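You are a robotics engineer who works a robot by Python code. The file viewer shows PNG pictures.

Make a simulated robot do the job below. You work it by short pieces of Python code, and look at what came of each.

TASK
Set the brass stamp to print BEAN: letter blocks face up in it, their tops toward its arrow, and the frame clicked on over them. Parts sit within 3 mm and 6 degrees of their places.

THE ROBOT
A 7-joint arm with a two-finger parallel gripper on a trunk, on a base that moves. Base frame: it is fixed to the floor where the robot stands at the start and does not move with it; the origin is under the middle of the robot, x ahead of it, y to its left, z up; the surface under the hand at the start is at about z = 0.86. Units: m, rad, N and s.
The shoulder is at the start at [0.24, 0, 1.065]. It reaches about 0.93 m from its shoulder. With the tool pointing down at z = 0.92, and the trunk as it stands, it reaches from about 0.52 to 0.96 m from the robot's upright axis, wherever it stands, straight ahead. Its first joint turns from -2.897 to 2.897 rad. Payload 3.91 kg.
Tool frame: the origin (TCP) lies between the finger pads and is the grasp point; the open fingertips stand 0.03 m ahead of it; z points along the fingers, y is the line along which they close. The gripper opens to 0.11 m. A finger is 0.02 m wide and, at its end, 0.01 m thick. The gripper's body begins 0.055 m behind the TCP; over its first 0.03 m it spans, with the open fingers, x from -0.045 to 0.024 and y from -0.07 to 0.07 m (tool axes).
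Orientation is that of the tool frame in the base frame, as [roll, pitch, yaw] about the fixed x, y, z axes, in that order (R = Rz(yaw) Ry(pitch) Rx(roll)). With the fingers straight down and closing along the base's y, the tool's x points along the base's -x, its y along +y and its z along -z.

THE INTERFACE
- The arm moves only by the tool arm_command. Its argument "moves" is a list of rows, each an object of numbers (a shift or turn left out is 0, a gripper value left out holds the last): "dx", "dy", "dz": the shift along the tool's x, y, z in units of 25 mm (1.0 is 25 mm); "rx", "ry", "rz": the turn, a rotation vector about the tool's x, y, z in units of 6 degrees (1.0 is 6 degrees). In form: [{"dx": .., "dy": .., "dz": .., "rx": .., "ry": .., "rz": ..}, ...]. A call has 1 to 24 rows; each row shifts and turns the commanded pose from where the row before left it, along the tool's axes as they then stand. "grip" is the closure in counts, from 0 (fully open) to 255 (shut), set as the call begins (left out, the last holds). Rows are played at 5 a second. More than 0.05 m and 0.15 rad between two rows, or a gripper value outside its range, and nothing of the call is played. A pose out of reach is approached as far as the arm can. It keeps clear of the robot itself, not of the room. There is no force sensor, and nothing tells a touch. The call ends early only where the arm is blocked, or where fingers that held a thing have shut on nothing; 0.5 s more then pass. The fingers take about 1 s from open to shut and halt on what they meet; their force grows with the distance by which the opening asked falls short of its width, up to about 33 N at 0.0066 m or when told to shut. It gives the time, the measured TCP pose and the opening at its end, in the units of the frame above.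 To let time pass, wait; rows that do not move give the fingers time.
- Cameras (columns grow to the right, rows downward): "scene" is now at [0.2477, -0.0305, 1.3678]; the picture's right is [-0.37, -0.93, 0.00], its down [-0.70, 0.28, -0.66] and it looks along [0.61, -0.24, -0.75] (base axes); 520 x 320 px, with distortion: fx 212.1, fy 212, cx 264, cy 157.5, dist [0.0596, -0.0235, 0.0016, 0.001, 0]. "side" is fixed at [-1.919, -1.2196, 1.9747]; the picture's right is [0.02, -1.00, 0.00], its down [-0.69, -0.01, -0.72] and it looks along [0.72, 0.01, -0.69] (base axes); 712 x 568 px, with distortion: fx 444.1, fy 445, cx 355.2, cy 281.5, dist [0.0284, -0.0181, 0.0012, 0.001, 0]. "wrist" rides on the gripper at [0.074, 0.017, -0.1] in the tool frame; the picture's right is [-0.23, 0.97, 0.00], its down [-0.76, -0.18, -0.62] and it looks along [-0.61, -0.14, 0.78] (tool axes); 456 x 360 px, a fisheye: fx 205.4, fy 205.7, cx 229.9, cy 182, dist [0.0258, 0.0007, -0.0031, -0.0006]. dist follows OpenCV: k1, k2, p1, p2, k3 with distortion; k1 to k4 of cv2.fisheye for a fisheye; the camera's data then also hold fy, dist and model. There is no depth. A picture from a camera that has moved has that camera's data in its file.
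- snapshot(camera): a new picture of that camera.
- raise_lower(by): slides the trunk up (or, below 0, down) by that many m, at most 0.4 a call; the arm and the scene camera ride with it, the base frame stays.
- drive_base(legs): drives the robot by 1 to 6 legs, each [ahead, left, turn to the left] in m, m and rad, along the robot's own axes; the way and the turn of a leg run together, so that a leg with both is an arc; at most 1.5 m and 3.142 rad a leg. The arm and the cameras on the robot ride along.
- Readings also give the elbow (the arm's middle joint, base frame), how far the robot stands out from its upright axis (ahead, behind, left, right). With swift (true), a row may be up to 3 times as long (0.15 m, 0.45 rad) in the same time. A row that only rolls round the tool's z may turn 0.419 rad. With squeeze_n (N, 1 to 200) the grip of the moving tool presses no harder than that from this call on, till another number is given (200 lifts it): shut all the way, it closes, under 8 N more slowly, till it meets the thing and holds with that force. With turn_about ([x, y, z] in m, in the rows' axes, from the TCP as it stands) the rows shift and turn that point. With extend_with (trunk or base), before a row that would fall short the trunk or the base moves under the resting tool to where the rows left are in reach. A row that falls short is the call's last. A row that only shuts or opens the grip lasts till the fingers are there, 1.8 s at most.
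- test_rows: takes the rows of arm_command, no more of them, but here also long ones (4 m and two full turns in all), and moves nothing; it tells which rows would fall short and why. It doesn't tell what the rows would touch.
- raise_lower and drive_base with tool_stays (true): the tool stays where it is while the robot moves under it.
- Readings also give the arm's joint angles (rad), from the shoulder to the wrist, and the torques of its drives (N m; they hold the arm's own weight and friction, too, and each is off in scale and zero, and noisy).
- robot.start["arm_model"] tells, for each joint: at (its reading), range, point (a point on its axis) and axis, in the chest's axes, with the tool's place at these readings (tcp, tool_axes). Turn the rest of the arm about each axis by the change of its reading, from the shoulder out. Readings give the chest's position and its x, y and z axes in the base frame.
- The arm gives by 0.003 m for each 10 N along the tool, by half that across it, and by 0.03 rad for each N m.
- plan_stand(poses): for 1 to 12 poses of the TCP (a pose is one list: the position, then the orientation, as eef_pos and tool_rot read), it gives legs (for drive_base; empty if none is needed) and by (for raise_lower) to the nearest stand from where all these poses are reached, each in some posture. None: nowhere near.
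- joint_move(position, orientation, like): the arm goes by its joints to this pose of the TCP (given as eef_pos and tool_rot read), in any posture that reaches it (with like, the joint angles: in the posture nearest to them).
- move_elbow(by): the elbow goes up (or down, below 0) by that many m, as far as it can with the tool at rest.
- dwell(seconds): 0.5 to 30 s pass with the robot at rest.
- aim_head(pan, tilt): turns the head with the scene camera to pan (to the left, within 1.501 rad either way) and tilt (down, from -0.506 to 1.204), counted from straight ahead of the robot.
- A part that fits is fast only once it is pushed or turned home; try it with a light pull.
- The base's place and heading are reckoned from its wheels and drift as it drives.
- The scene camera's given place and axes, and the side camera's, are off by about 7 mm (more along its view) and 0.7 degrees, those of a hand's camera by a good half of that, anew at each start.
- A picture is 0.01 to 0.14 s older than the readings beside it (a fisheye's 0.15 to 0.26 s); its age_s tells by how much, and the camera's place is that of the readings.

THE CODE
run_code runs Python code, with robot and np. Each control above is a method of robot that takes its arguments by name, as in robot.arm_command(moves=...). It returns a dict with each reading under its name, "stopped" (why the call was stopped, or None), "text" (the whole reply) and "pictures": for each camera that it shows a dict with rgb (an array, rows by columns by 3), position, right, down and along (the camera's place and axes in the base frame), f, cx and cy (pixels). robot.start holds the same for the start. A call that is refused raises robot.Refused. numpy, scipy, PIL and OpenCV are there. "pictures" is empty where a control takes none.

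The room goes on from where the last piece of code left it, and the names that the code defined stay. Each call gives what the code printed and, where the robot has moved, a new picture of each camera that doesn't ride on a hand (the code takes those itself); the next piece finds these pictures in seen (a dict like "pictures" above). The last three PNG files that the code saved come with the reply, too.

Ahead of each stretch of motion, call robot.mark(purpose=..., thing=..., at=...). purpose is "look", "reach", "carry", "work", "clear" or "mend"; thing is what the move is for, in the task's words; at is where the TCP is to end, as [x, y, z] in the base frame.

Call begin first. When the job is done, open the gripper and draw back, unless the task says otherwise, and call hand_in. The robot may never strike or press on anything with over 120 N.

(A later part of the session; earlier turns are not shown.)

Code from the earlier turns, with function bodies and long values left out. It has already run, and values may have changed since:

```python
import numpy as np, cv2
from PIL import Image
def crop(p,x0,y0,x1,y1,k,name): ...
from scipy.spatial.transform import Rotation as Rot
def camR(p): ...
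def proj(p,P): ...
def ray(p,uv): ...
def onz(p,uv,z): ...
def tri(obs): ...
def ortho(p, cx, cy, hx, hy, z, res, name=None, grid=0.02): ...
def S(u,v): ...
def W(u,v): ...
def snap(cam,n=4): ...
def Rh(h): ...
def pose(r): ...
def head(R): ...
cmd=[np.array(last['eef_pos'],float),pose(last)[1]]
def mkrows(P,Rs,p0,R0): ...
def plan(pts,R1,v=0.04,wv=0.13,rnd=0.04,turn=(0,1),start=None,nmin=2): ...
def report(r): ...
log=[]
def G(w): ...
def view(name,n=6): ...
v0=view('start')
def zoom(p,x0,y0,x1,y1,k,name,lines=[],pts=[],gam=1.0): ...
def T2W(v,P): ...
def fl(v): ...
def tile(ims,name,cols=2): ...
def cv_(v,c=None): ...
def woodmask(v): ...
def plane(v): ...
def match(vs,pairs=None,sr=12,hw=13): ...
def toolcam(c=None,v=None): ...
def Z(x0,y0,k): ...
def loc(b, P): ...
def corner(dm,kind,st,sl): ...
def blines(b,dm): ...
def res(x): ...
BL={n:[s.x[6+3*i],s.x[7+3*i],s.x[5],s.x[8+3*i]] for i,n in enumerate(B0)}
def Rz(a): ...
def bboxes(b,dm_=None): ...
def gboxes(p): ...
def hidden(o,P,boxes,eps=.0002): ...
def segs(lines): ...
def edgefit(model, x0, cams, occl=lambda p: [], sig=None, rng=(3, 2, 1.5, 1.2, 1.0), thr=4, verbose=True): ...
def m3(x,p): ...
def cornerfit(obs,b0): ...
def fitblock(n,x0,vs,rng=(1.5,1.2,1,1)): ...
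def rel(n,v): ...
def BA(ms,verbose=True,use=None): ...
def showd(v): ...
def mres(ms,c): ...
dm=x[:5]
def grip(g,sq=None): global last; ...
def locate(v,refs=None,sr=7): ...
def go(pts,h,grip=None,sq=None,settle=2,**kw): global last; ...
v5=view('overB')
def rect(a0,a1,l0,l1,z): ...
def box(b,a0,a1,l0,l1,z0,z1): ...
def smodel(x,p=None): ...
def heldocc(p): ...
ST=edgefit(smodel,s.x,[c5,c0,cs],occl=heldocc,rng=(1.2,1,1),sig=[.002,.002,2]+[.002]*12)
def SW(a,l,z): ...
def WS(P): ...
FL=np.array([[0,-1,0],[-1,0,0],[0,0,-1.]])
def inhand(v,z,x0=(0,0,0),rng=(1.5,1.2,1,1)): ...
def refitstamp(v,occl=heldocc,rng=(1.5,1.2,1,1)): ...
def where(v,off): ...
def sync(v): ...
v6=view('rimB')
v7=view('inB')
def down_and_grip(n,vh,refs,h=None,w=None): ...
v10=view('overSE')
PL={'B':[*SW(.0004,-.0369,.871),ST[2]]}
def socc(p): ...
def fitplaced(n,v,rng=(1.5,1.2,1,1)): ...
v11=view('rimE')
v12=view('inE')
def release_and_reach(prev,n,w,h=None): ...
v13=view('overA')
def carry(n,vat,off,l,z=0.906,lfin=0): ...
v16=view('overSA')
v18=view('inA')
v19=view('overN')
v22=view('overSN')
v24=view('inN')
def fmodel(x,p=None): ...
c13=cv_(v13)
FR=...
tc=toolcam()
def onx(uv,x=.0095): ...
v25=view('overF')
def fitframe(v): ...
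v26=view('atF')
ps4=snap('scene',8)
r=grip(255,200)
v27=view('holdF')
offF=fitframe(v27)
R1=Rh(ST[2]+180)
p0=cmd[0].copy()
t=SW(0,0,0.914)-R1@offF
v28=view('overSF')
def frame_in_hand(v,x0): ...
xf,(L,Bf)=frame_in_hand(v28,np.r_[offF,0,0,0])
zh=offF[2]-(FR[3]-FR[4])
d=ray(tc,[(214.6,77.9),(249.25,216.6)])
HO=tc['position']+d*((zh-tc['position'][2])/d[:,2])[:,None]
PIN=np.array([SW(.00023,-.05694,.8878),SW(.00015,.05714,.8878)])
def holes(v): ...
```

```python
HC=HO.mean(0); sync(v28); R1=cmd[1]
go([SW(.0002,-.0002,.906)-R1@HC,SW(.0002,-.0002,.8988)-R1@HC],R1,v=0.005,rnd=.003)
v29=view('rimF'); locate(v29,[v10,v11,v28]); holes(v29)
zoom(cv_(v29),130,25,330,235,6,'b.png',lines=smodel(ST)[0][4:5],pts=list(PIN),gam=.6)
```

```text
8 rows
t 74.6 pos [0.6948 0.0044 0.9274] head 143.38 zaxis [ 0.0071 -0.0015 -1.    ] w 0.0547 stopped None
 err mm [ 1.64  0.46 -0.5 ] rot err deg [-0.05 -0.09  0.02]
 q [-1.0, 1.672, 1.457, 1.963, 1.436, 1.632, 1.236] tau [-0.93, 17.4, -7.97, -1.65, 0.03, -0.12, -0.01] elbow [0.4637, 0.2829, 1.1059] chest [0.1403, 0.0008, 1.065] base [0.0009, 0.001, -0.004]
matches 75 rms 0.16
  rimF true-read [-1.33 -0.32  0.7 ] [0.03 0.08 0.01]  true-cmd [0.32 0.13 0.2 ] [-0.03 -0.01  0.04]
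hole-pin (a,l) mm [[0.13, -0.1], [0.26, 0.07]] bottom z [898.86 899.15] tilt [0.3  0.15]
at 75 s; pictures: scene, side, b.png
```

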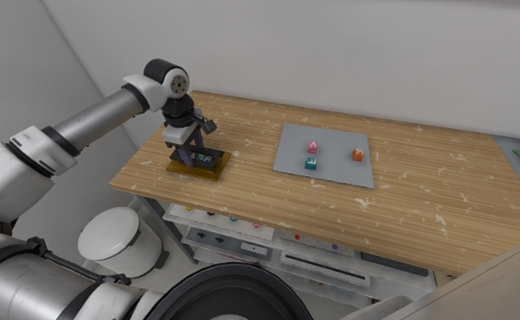

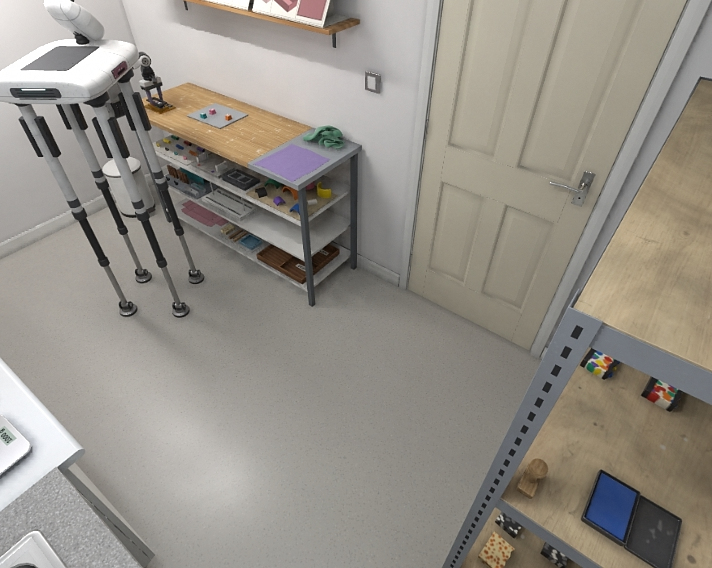

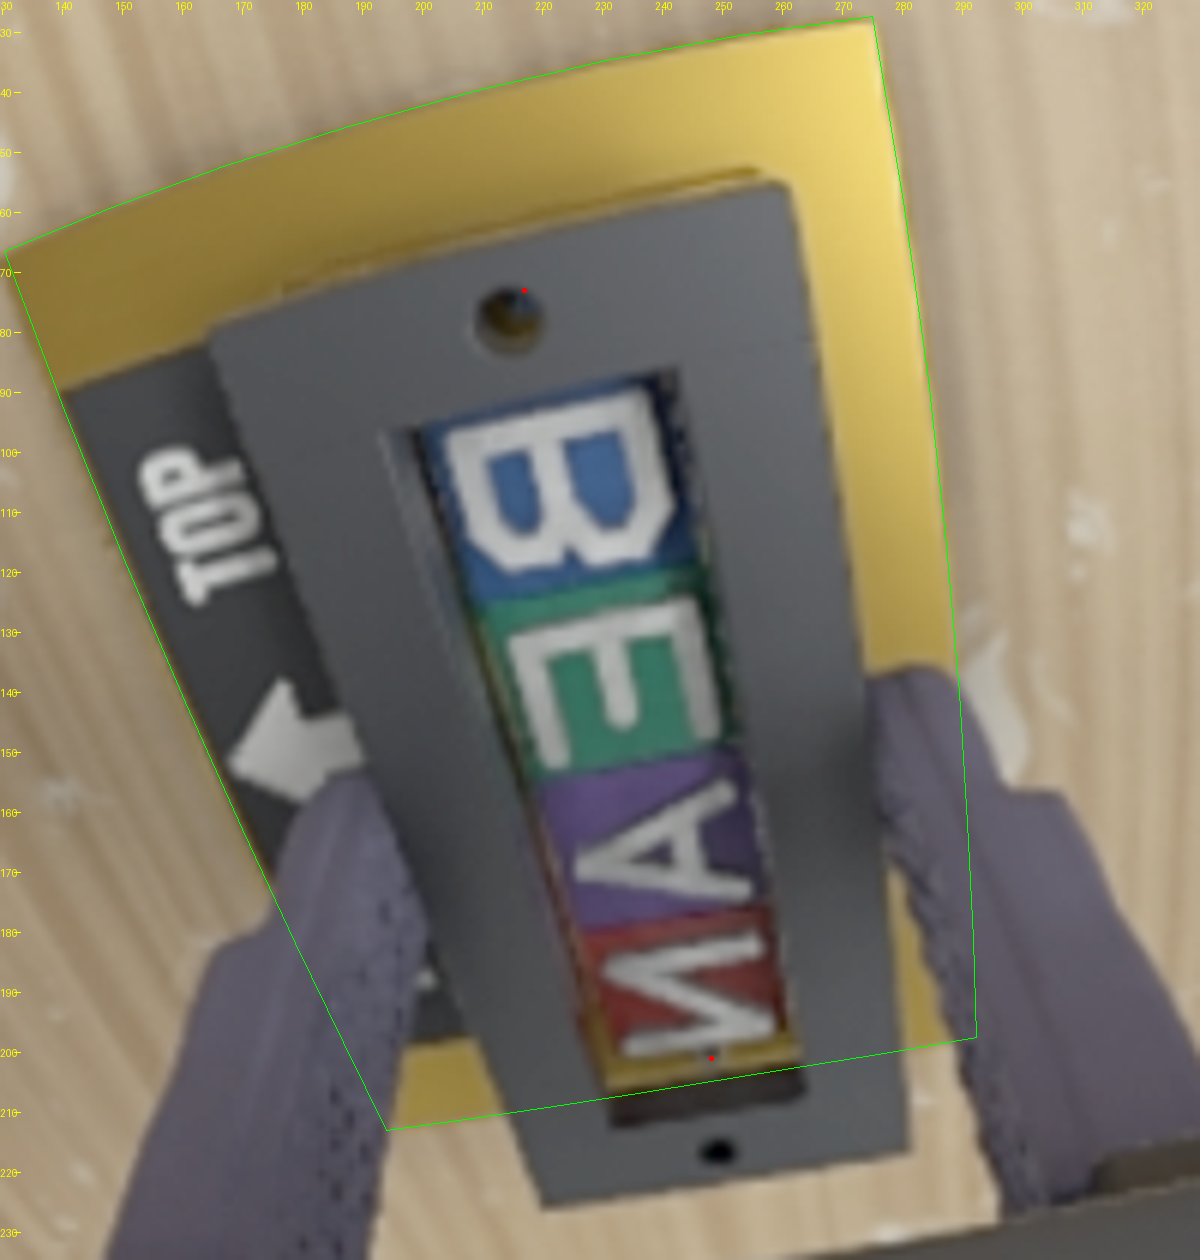

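```python
sync(v29); R1=cmd[1]
go([SW(.0003,-.00035,.8970)-R1@HC,SW(.0002,-.0002,.8895)-R1@HC],R1,v=0.003,rnd=.001)
v30=view('midF'); locate(v30,[v11,v28,v29]); holes(v30); frame_in_hand(v30,xf)
zoom(cv_(v30),130,25,330,235,6,'b.png',lines=smodel(ST)[0][4:5],gam=.6)
```

```text
8 rows
t 76.3 pos [0.6941 0.0045 0.9187] head 143.38 zaxis [ 0.0071 -0.0015 -1.    ] w 0.0547 stopped None
 err mm [0.95 0.54 0.1 ] rot err deg [-0.03 -0.08 -0.01]
 q [-1.0, 1.662, 1.477, 1.969, 1.454, 1.62, 1.234] tau [-0.96, 17.8, -7.96, -1.46, -0.02, -0.18, -0.03] elbow [0.4633, 0.2825, 1.1018] chest [0.1403, 0.0008, 1.065] base [0.0009, 0.001, -0.004]
matches 75 rms 0.17
  midF true-read [-0.46 -0.17 -0.79] [0.04 0.1  0.03]  true-cmd [ 0.49  0.38 -0.7 ] [0.01 0.02 0.02]
hole-pin (a,l) mm [[0.11, 0.21], [0.22, 0.38]] bottom z [888.66 888.94] tilt [0.27 0.14]
frame in hand mm [ 0.14 -0.13 28.55] deg [1.76 0.26 0.09]
at 76 s; pictures: scene, side, b.png
```

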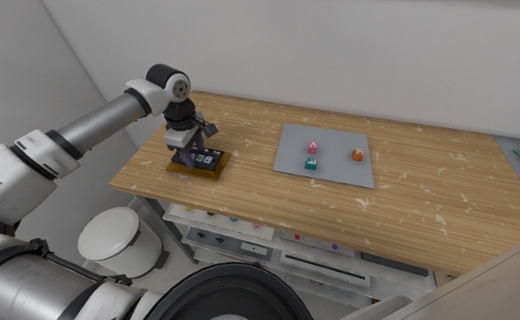

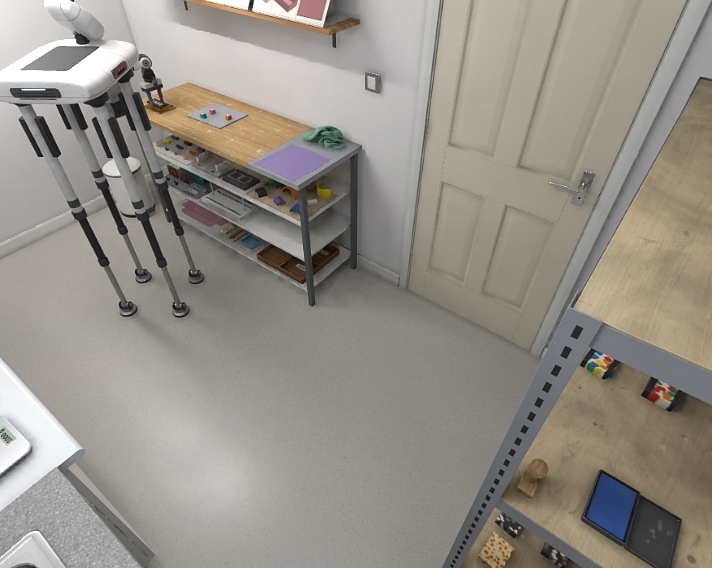

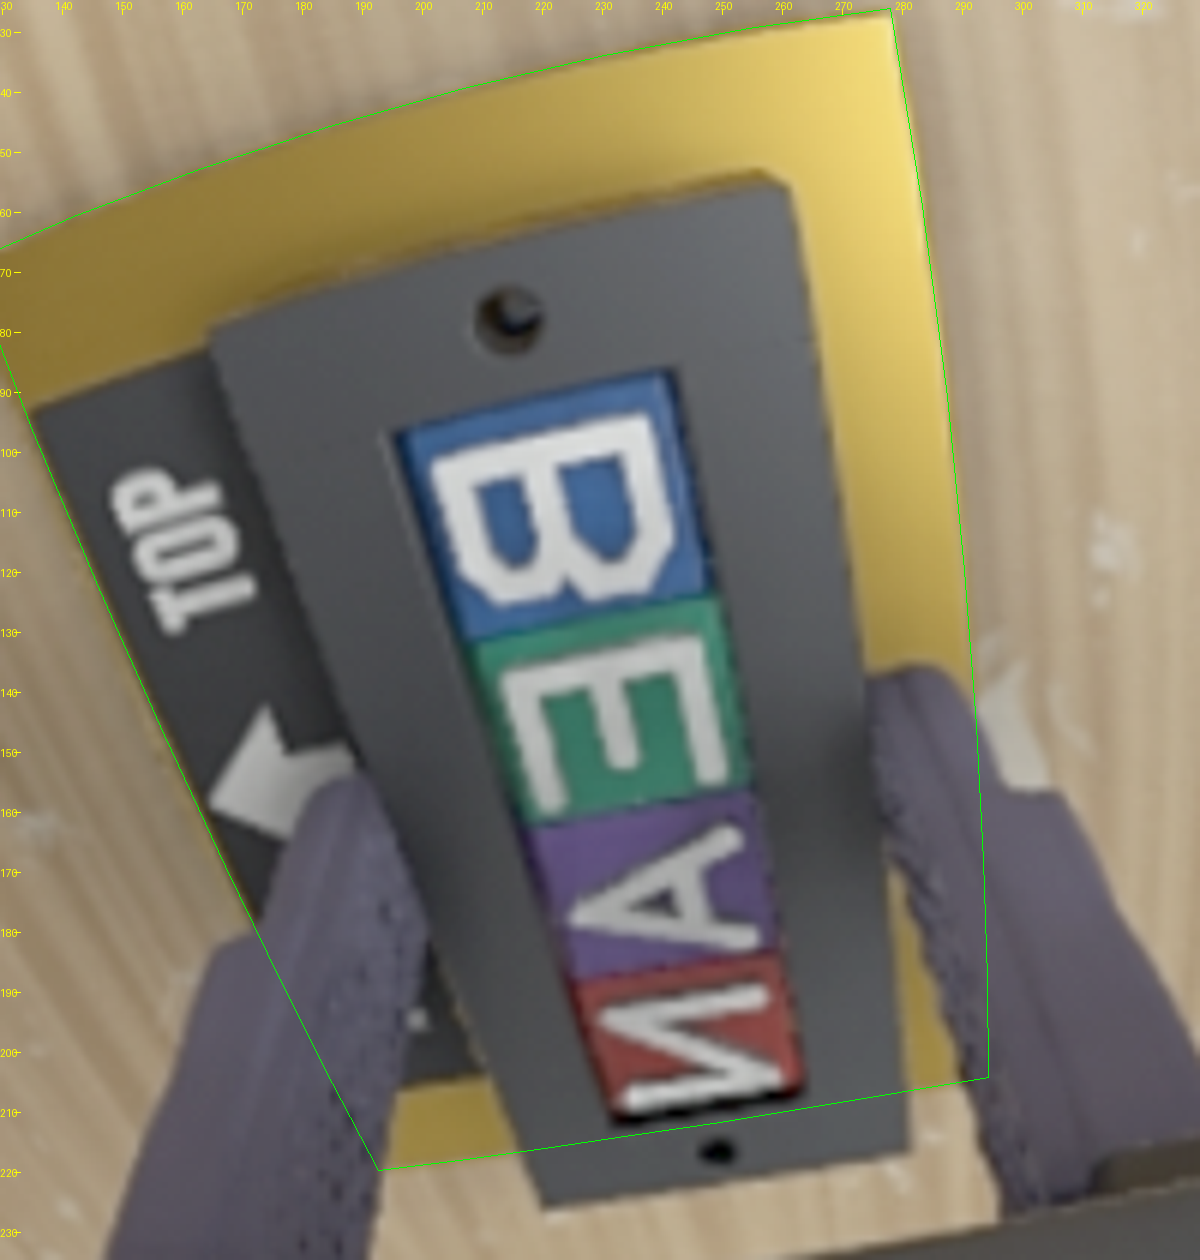

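```python
am=robot.start['arm_model']
def jac(q):
    P=np.array(am['point'],float); A=np.array(am['axis'],float); t=np.array(am['tcp'],float)
    for i in range(7):
        R=Rot.from_rotvec(A[i]*(q[i]-am['at'][i])).as_matrix()
        P[i+1:]=(P[i+1:]-P[i])@R.T+P[i]; A[i+1:]=A[i+1:]@R.T; t=R@(t-P[i])+P[i]
    return np.cross(A,t+[0,0,-.025]-P)
tau0=np.mean([l[2]['joint torques'] for l in log[-3:]],0)
def force(r):
    F=np.linalg.lstsq(jac(r['joint angles']),np.array(r['joint torques'])-tau0,rcond=None)[0]; print('force by hand (a,l,z) N',np.round(F@Rz(ST[2]),1))
sync(v30); R1=cmd[1]
robot.mark(purpose='work',thing='frame',at=[float(x) for x in SW(0,0,.8808)-R1@HC])
r=go([SW(.0002,.0001,.8750)-R1@HC],R1,v=0.003); force(r)
v31=view('pressF'); locate(v31,[v12,v29,v30]); holes(v31); frame_in_hand(v31,xf)
zoom(cv_(v31),130,25,330,235,6,'b.png',lines=smodel(ST)[0][4:5],gam=.6)
ps5=snap('scene',8); zoom(ps5,160,138,238,188,14,'c.png',gam=.7)
```

```text
11 rows
t 78.6 pos [0.6949 0.0041 0.9137] head 143.38 zaxis [ 0.0013 -0.001  -1.    ] w 0.0547 stopped None
 err mm [ 1.56 -0.09  9.6 ] rot err deg [-0.    0.23 -0.03]
 q [-0.998, 1.653, 1.491, 1.967, 1.464, 1.613, 1.236] tau [-0.63, 12.7, -1.86, -0.34, -0.14, -0.35, 0.0] elbow [0.4672, 0.2827, 1.098] chest [0.138, -0.0012, 1.0654] base [0.0009, 0.001, -0.004]
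force by hand (a,l,z) N [  0.   -1.4 -17. ]
matches 75 rms 0.15
  pressF true-read [-1.55  0.35 -2.21] [ 0.04 -0.06  0.04]  true-cmd [0.01 0.26 7.39] [0.03 0.17 0.01]
hole-pin (a,l) mm [[-0.26, 0.09], [-0.17, 0.26]] bottom z [882.32 882.46] tilt [0.12 0.07]
frame in hand mm [ 0.56  0.1  27.75] deg [-3.56  0.8   0.16]
at 79 s; pictures: scene, side, b.png, c.png
```

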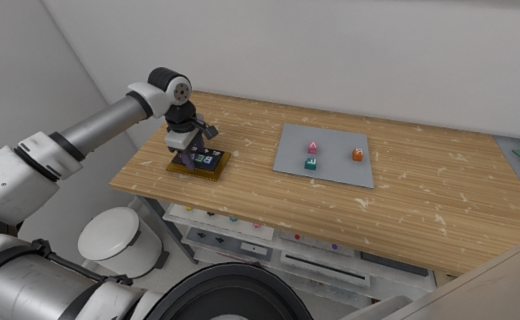

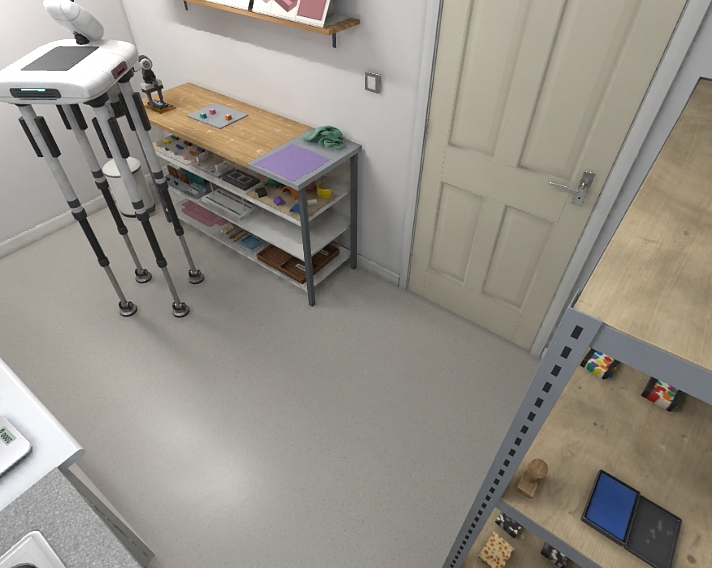

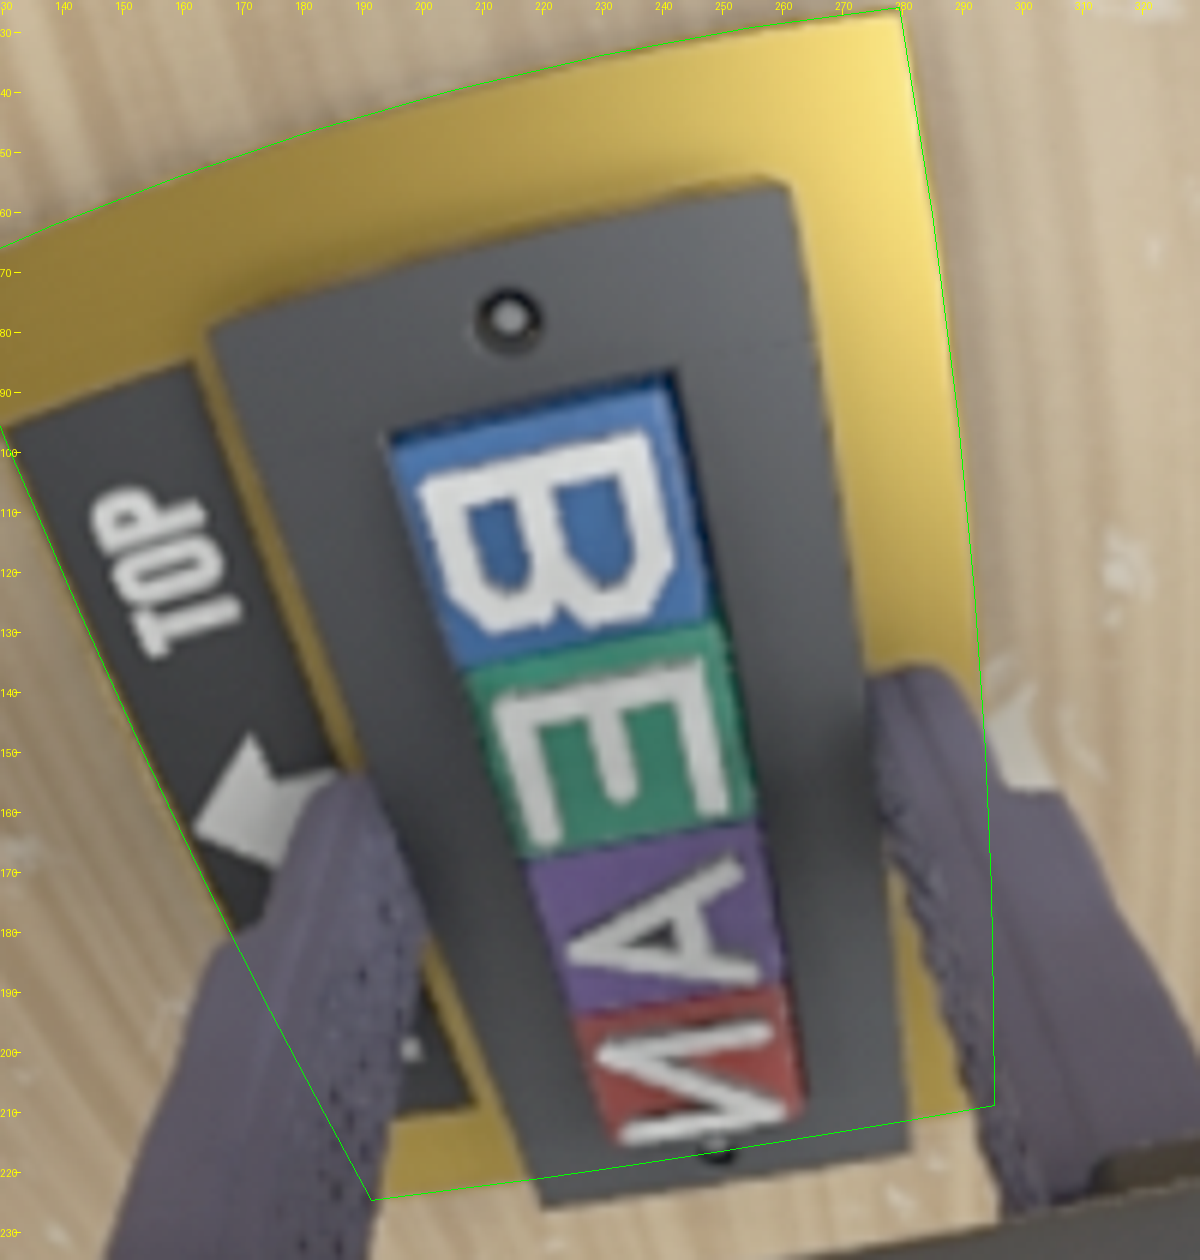

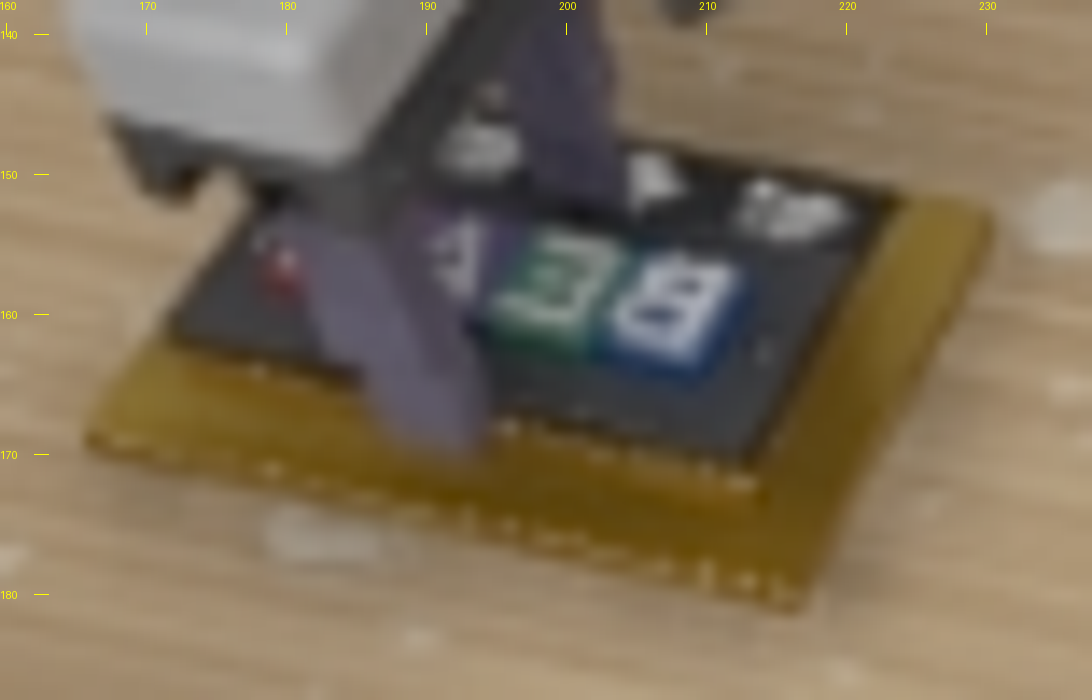

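```python
def occ2(p):
    n=p['name']; k='' if n in('start','overB','rimB','inB') else 'B' if n in('overSE','rimE','inE') else 'BE' if n in('overSA','rimA','inA','overA') else 'BEA' if n in('overSN','rimN','inN','overN') else 'BEAN'
    return heldocc(p)+sum([bboxes(PL[c]) for c in k],[])
x=edgefit(smodel,ST.copy(),[cv_(v) for v in(v5,v6,v7,v10,v11,v12,v16,v18,v22,v24)],occl=occ2,rng=(1.2,1,1),sig=[.002,.002,2]+[.002]*12)
x=edgefit(fmodel,FR.copy(),[cv_(v) for v in(v13,v19,v25,v26)],occl=lambda p:sum([bboxes(b) for b in BL.values()],[]),rng=(1.5,1,1))
print('hole top z',tri([(cv_(v25),(218.9,67.6)),(cv_(v26),(215.4,77.1)),(c13,(62.8,69.8))]),tri([(cv_(v25),(246.9,187.2)),(cv_(v26),(249.7,216.5)),(c13,(93.6,173.8))]))
c=cv_(v31); print('hole top now',T2W(c,HO-[0,0,FR[3]-FR[4]])[:,2],'on tray',T2W(cv_(v27),HO-[0,0,FR[3]-FR[4]])[:,2])
tile([zoom(v,160,45,280,165,5,None,gam=.6) for v in(v30,v31)],'a.png')
```

```text
fit [  0.69331   0.0045  -36.78469   0.88125   0.8712    0.01705   0.04907   0.02757   0.06412   0.06325  -0.0443    0.0793    0.03738   0.0631    0.05961] 
  sd [0.00002 0.00002 0.00852 0.00005 0.00005 0.00001 0.00002 0.00002 0.00002 0.00003 0.00002 0.00003 0.00002 0.00003 0.00003] n 7070 med 0.14
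fit [ 0.65306 -0.28887 55.88311  0.87756  0.86969  0.02768  0.06431  0.01394  0.04926] 
  sd [0.00002 0.00002 0.01829 0.00003 0.00004 0.00002 0.00003 0.00001 0.00004] n 2209 med 0.18
hole top z (array([ 0.70037, -0.32168,  0.8785 ]), [array([0.05, 0.21]), array([0.06, 0.57]), array([-0.01, -0.54])]) (array([ 0.60609, -0.25744,  0.87817]), [array([ 0.08, -0.08]), array([-0.11,  0.01]), array([-0.01,  0.07])])
hole top now [0.89007 0.89021] on tray [0.87765 0.87764]
at 79 s; pictures: a.png
```

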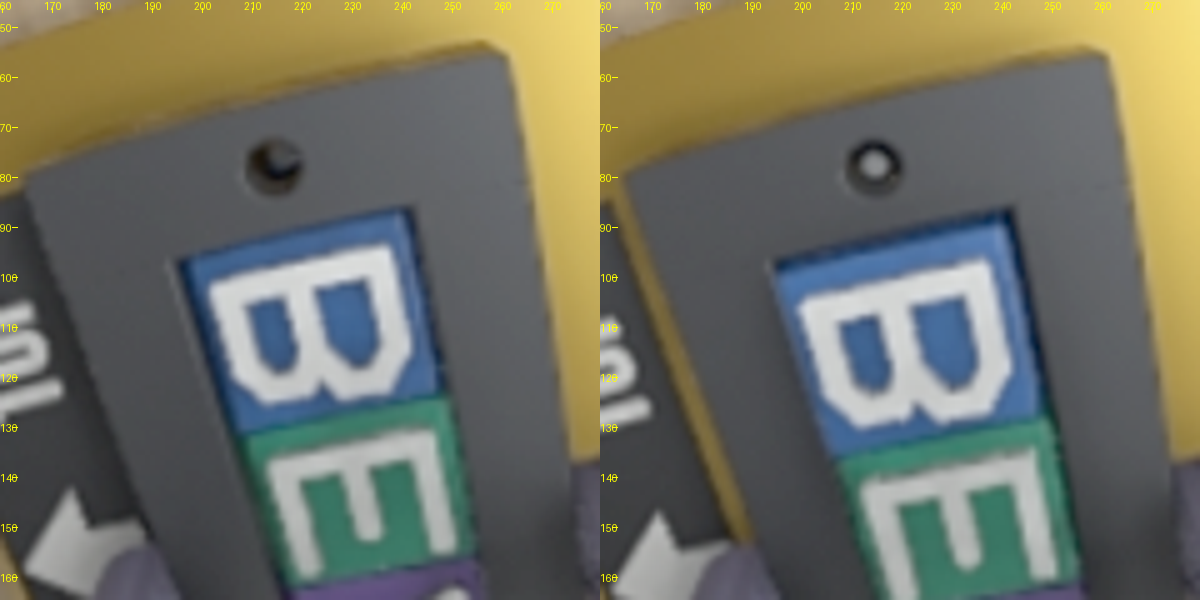

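```python
r=go([cmd[0]-[0,0,.005]],cmd[1],v=0.0025); force(r)
v32=view('press2F'); locate(v32,[v12,v29,v30]); holes(v32)
def shift(a,b,box):
    x0,y0,x1,y1=box; A=cv2.cvtColor(a['rgb'],cv2.COLOR_RGB2GRAY).astype(np.float32); B=cv2.cvtColor(b['rgb'],cv2.COLOR_RGB2GRAY).astype(np.float32)
    M=np.array([[1,0,x0],[0,1,y0]],np.float32); cc,M=cv2.findTransformECC(A[y0:y1,x0:x1],B,M,cv2.MOTION_TRANSLATION,(3,50,1e-5),None,1); return np.round(M[:,2]-[x0,y0],2)
print('far corners in hand px',shift(v30,v32,(212,218,230,232)),shift(v30,v32,(270,210,288,224)))
tile([zoom(v,160,45,290,235,5,None,gam=.6) for v in(v31,v32)],'a.png')
```

```text
6 rows
t 79.9 pos [0.6948 0.0041 0.9136] head 143.32 zaxis [ 0.0063 -0.0009 -1.    ] w 0.0547 stopped None
 err mm [ 1.46 -0.09 14.5 ] rot err deg [-0.   -0.06 -0.09]
 q [-0.998, 1.651, 1.492, 1.969, 1.468, 1.609, 1.234] tau [-0.62, 8.66, 1.28, -0.31, -0.04, -0.59, 0.03] elbow [0.4672, 0.2827, 1.098] chest [0.1396, -0.0007, 1.0654] base [0.0009, 0.001, -0.004]
force by hand (a,l,z) N [  2.1  -1.3 -28.4]
matches 75 rms 0.17
  press2F true-read [-1.54  0.33 -2.24] [ 0.05 -0.    0.1 ]  true-cmd [-0.09  0.24 12.25] [ 0.04 -0.06  0.01]
hole-pin (a,l) mm [[-0.24, 0.09], [-0.15, 0.26]] bottom z [882.04 882.47] tilt [0.3  0.21]
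far corners in hand px [-0.14 -0.08] [0.09 0.03]
at 80 s; pictures: scene, side, a.png
```

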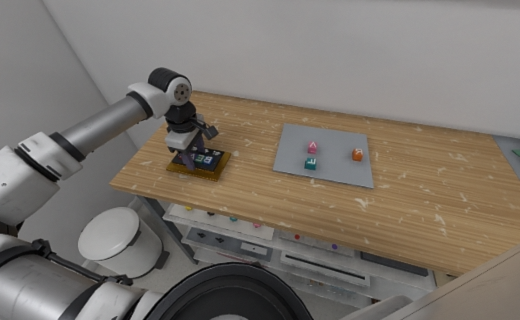

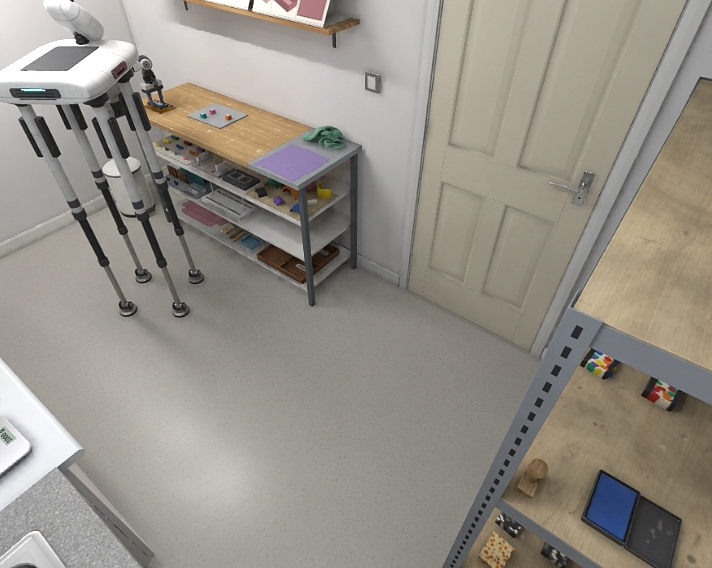

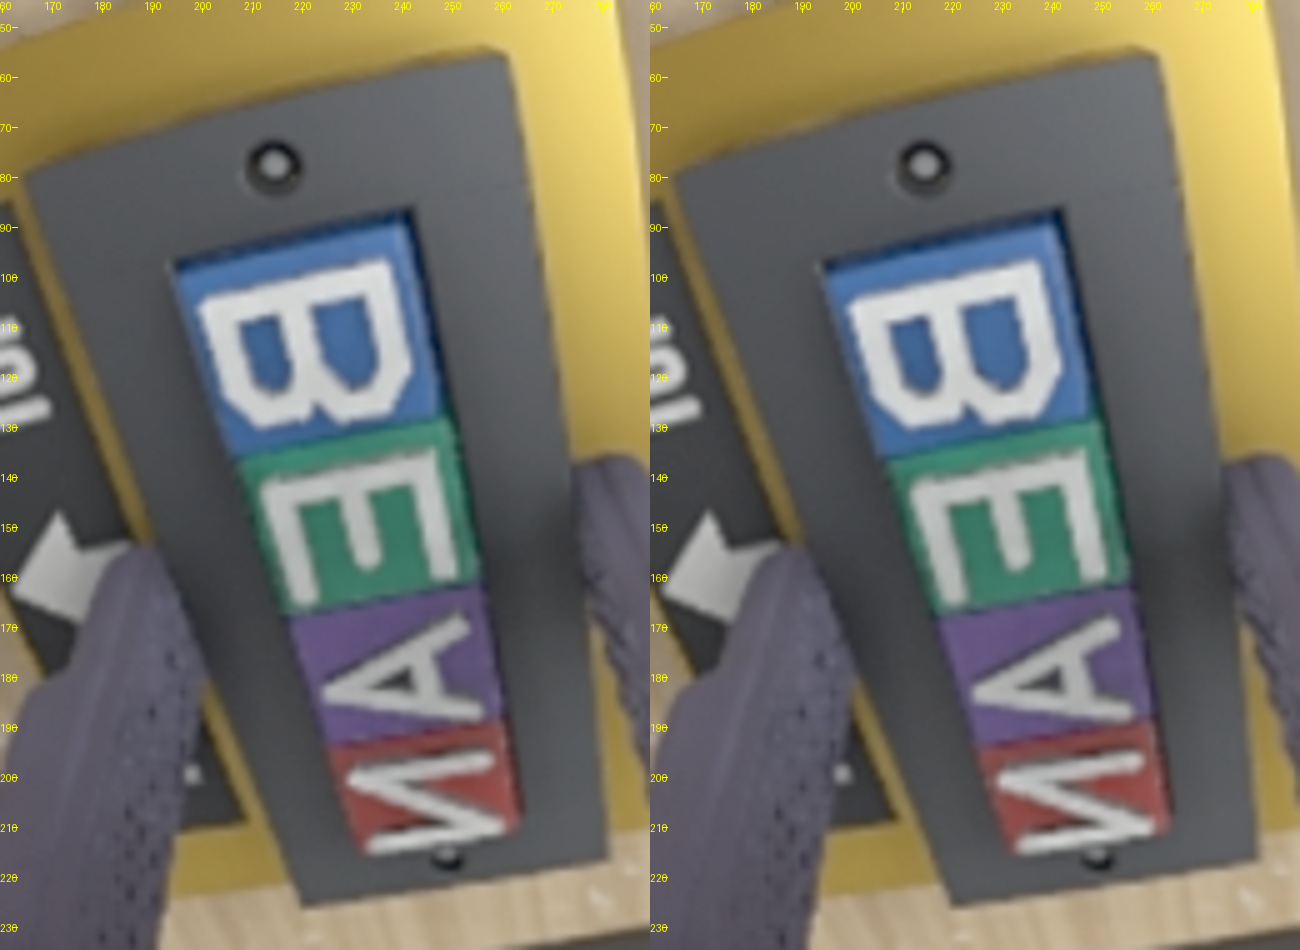

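```python
robot.mark(purpose='work',thing='frame',at=[float(x) for x in cmd[0]+[0,0,.015]])
r=go([cmd[0]+[0,0,.015]],cmd[1],v=0.005); force(r)
v33=view('pullF'); locate(v33,[v12,v29,v30]); holes(v33)
print('letters vs pressed px',shift(v32,v33,(222,168,258,190)),'label',shift(v32,v33,(140,102,175,138)),'frame corner',shift(v32,v33,(270,210,288,224)))
tile([zoom(v,160,45,290,235,5,None,gam=.6) for v in(v32,v33)],'a.png')
```

```text
8 rows
t 81.6 pos [0.6948 0.0041 0.9136] head 143.32 zaxis [ 0.0047  0.0003 -1.    ] w 0.0547 stopped None
 err mm [ 1.46 -0.09 -0.5 ] rot err deg [ 0.06  0.04 -0.09]
 q [-1.002, 1.656, 1.489, 1.976, 1.464, 1.609, 1.23] tau [0.16, 19.84, -10.91, -1.28, -0.35, -0.52, -0.05] elbow [0.4649, 0.2818, 1.0996] chest [0.1404, -0.0, 1.0645] base [0.0009, 0.001, -0.004]
force by hand (a,l,z) N [ 0.6 -1.9  8.3]
matches 75 rms 0.18
  pullF true-read [-1.55  0.3  -2.18] [-0.   -0.06  0.11]  true-cmd [-0.09  0.21 -2.68] [ 0.06 -0.02  0.02]
hole-pin (a,l) mm [[-0.23, 0.06], [-0.17, 0.23]] bottom z [882.11 882.53] tilt [0.25 0.21]
letters vs pressed px [-0.09 -0.02] label [-0.01  0.01] frame corner [ 0.02 -0.05]
at 82 s; pictures: scene, side, a.png
```

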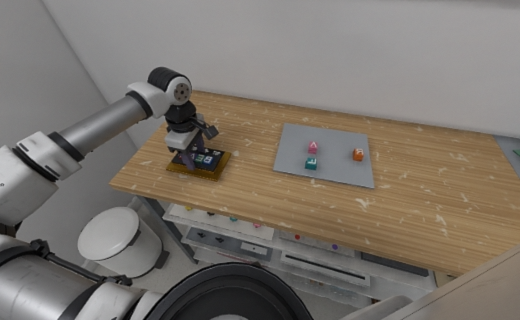

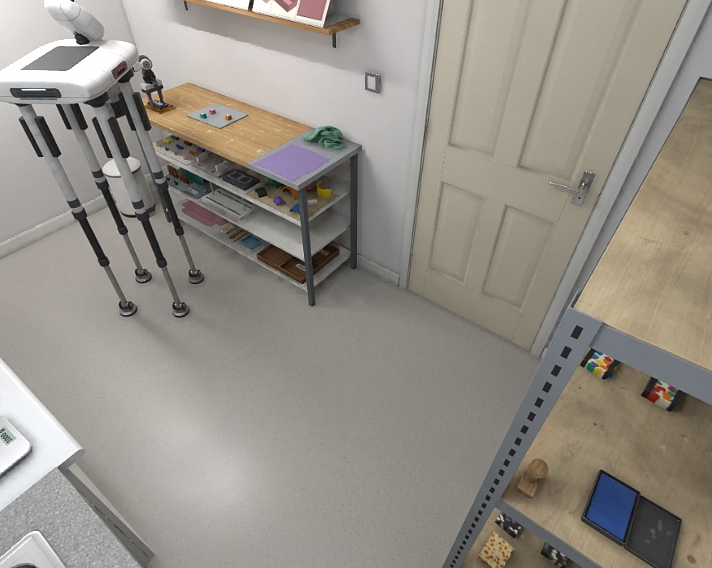

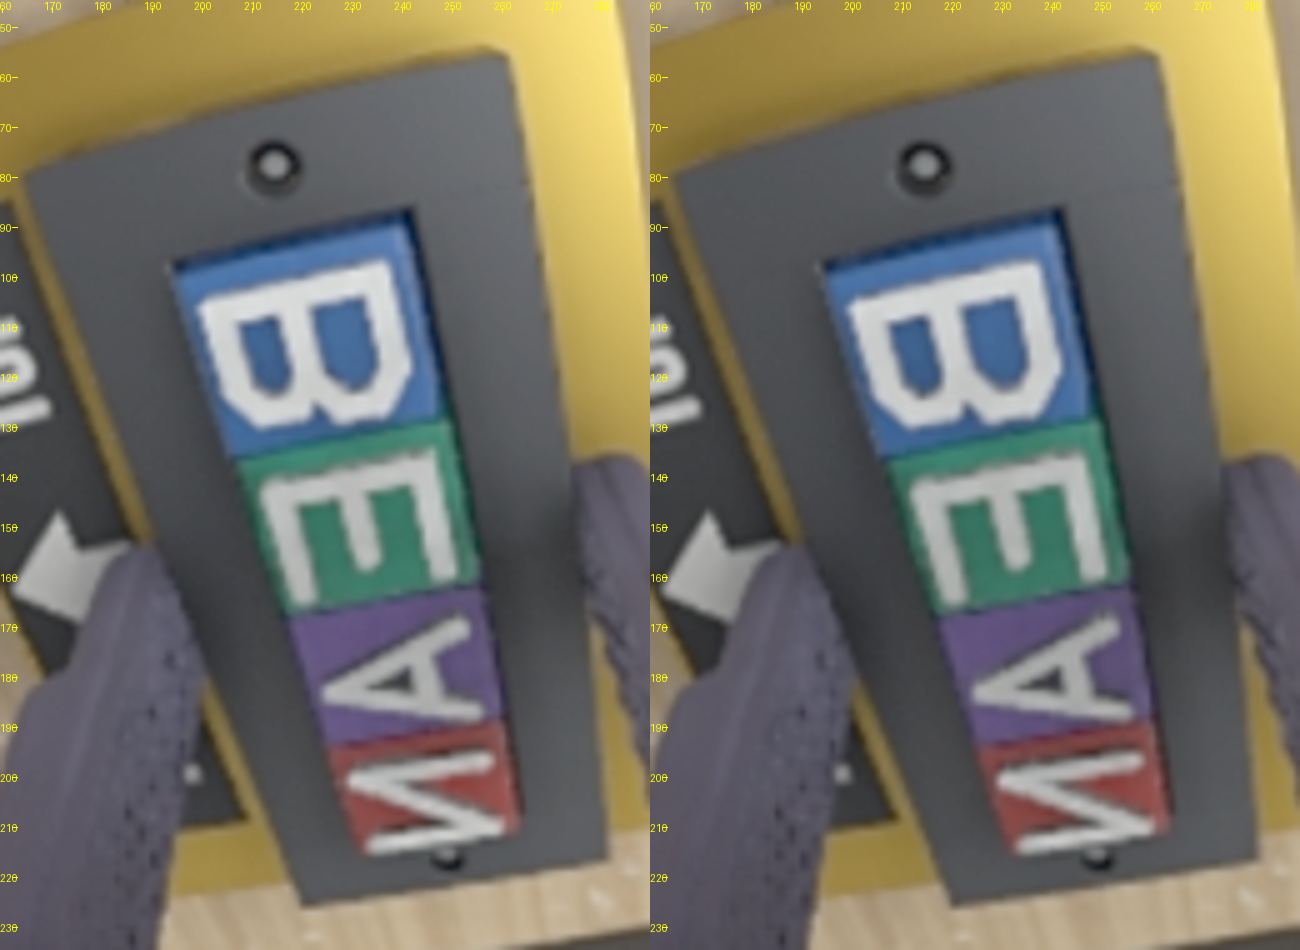

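```python
p0=cmd[0].copy(); t=np.array([p0[0],p0[1],1.05])
robot.mark(purpose='clear',thing='frame',at=[float(x) for x in t])
grip(0)
go([t],cmd[1],v=0.035)
v34=view('end'); locate(v34,[v0,v5,v28])
ps6=snap('scene',8); ps6['name']='scene6'
x=edgefit(lambda x,p:(lambda m:(m[0][:2],m[1]))(fmodel(np.r_[x,.8895,.8817,FR[5:]])),ST[:3].copy(),[cv_(v34)],occl=lambda p:sum([bboxes(b) for b in PL.values()],[]),rng=(1.5,1,1),verbose=False); print('frame',np.round(WS([x[0],x[1],0])*1e3,2),x[2]-ST[2])
Bf=fmodel(np.r_[x,.8895,.8817,FR[5:]])[1]
for n in 'BEAN':
    b=PL[n]; y=edgefit(lambda x,p:(blines([x[0],x[1],b[2],x[2]],dm),bboxes([x[0],x[1],b[2],x[2]])),np.array(b)[[0,1,3]],[cv_(v34)],occl=lambda p:Bf+smodel(ST)[1]+sum([bboxes(c) for k,c in PL.items() if k!=n],[]),rng=(1.5,1,1),verbose=False); print(n,np.round(WS([y[0],y[1],0])[:2]*1e3,2),round(y[2]-ST[2],2))
ortho(cv_(v34),ST[0],ST[1],.11,.11,.893,.00025,None,0).rotate(-ST[2],Image.BICUBIC).save('a.png')
zoom(cv_(ps6),150,110,390,200,6,'b.png',lines=sum([blines(b,dm) for b in BL.values()],[]),gam=.8)
```

```text
t 82.6 pos [0.6939 0.0024 0.9149] head 143.38 zaxis [-0.0001  0.0026 -1.    ] w 0.1098 stopped None
 err mm [ 0.56 -1.79  0.8 ] rot err deg [ 0.2   0.31 -0.03]
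 q [-0.997, 1.66, 1.487, 1.967, 1.457, 1.616, 1.232] tau [-0.38, 18.43, -8.17, -1.56, -0.15, -0.03, 0.07] elbow [0.4628, 0.2805, 1.0998] chest [0.1407, -0.0009, 1.0659] base [0.0009, 0.001, -0.004]
10 rows
t 84.7 pos [0.6948 0.0036 1.051 ] head 143.38 zaxis [-0.0001  0.0026 -1.    ] w 0.1098 stopped None
 err mm [ 1.46 -0.59  1.  ] rot err deg [ 0.2   0.31 -0.03]
 q [-0.986, 1.876, 1.299, 1.836, 1.203, 1.742, 1.286] tau [-0.52, 16.67, -7.22, -2.41, 0.16, -0.15, -0.04] elbow [0.4574, 0.2659, 1.1867] chest [0.1397, -0.0017, 1.0659] base [0.0009, 0.001, -0.004]
matches 75 rms 0.43
  end true-read [-0.51  0.63 -0.01] [ 0.08 -0.04  0.03]  true-cmd [0.95 0.04 0.99] [ 0.27  0.26 -0.  ]
frame [ 0.26 -0.13  0.  ] 0.12390072223742976
B [ -0.29 -36.35] -1.68
E [ -1.22 -12.84] -0.66
A [-0.3  10.38] 2.36
N [-0.05 34.52] -0.44
at 85 s; pictures: scene, side, a.png, b.png
```

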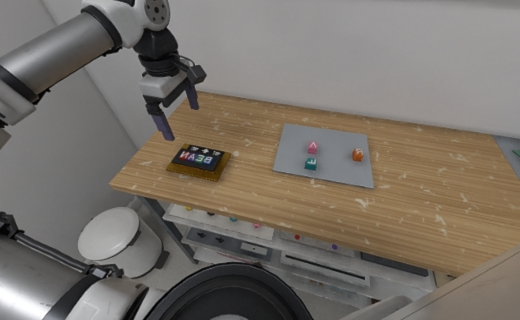

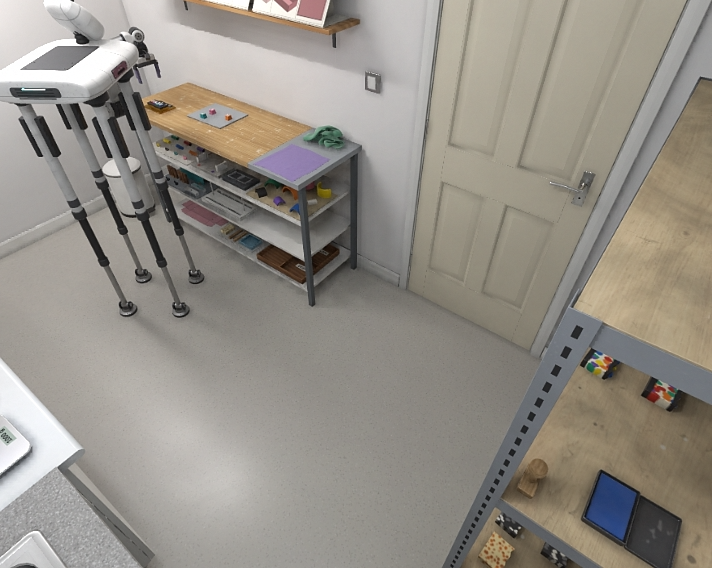

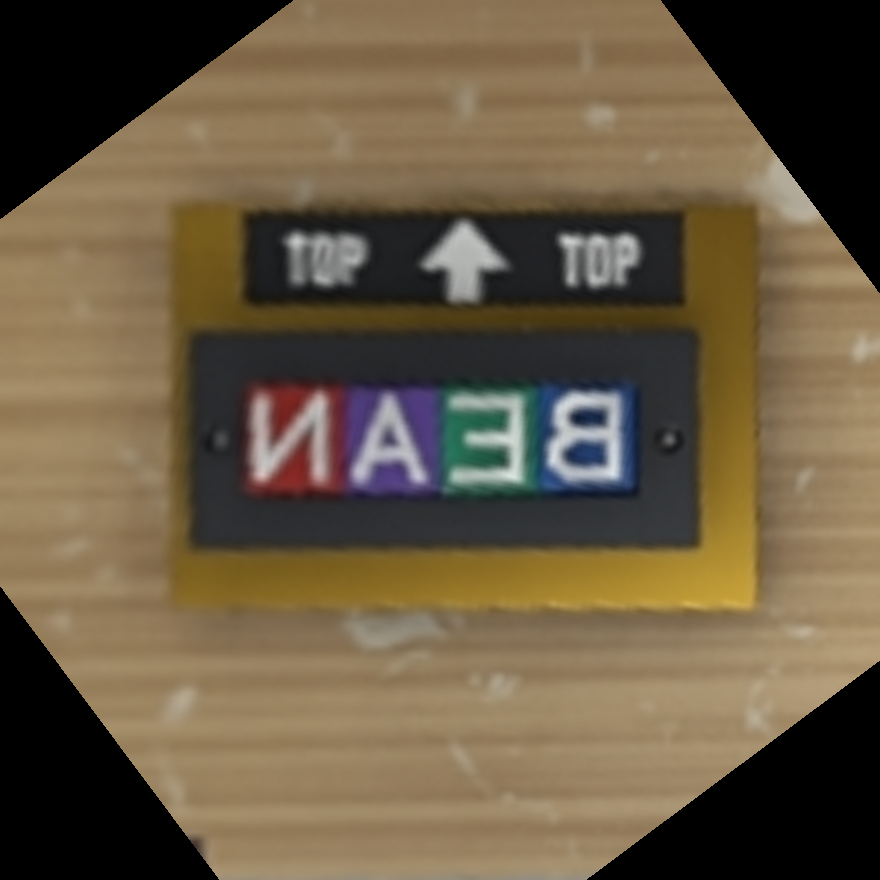

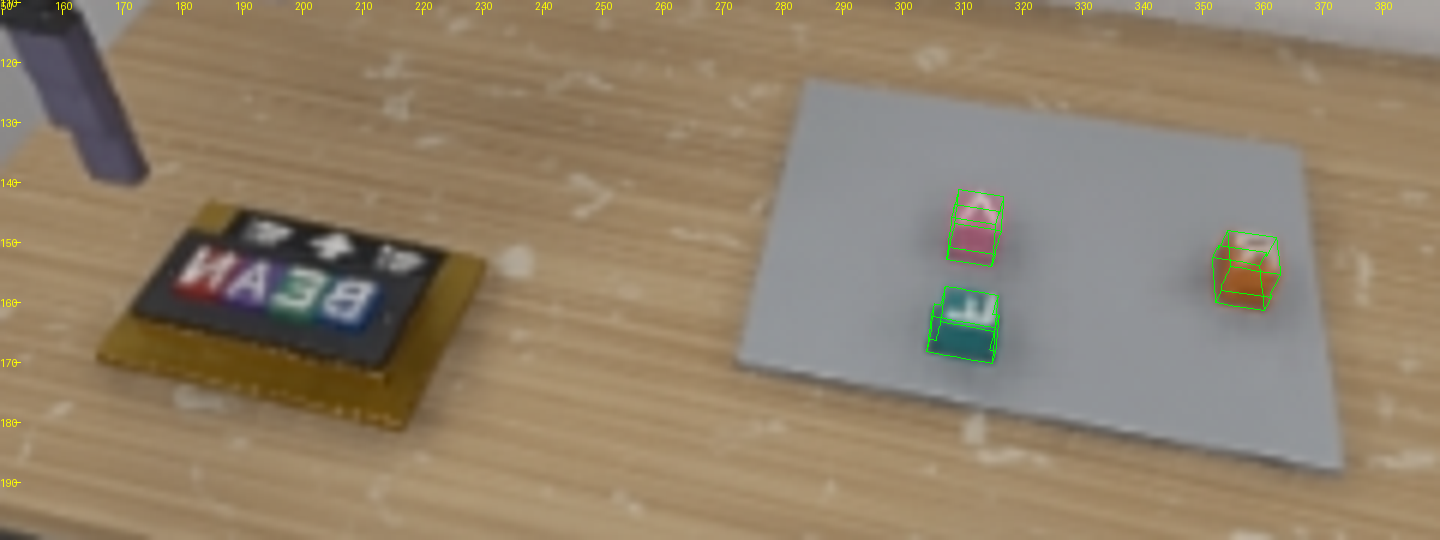

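Request:
hand_in()

```text
Handed in.
```

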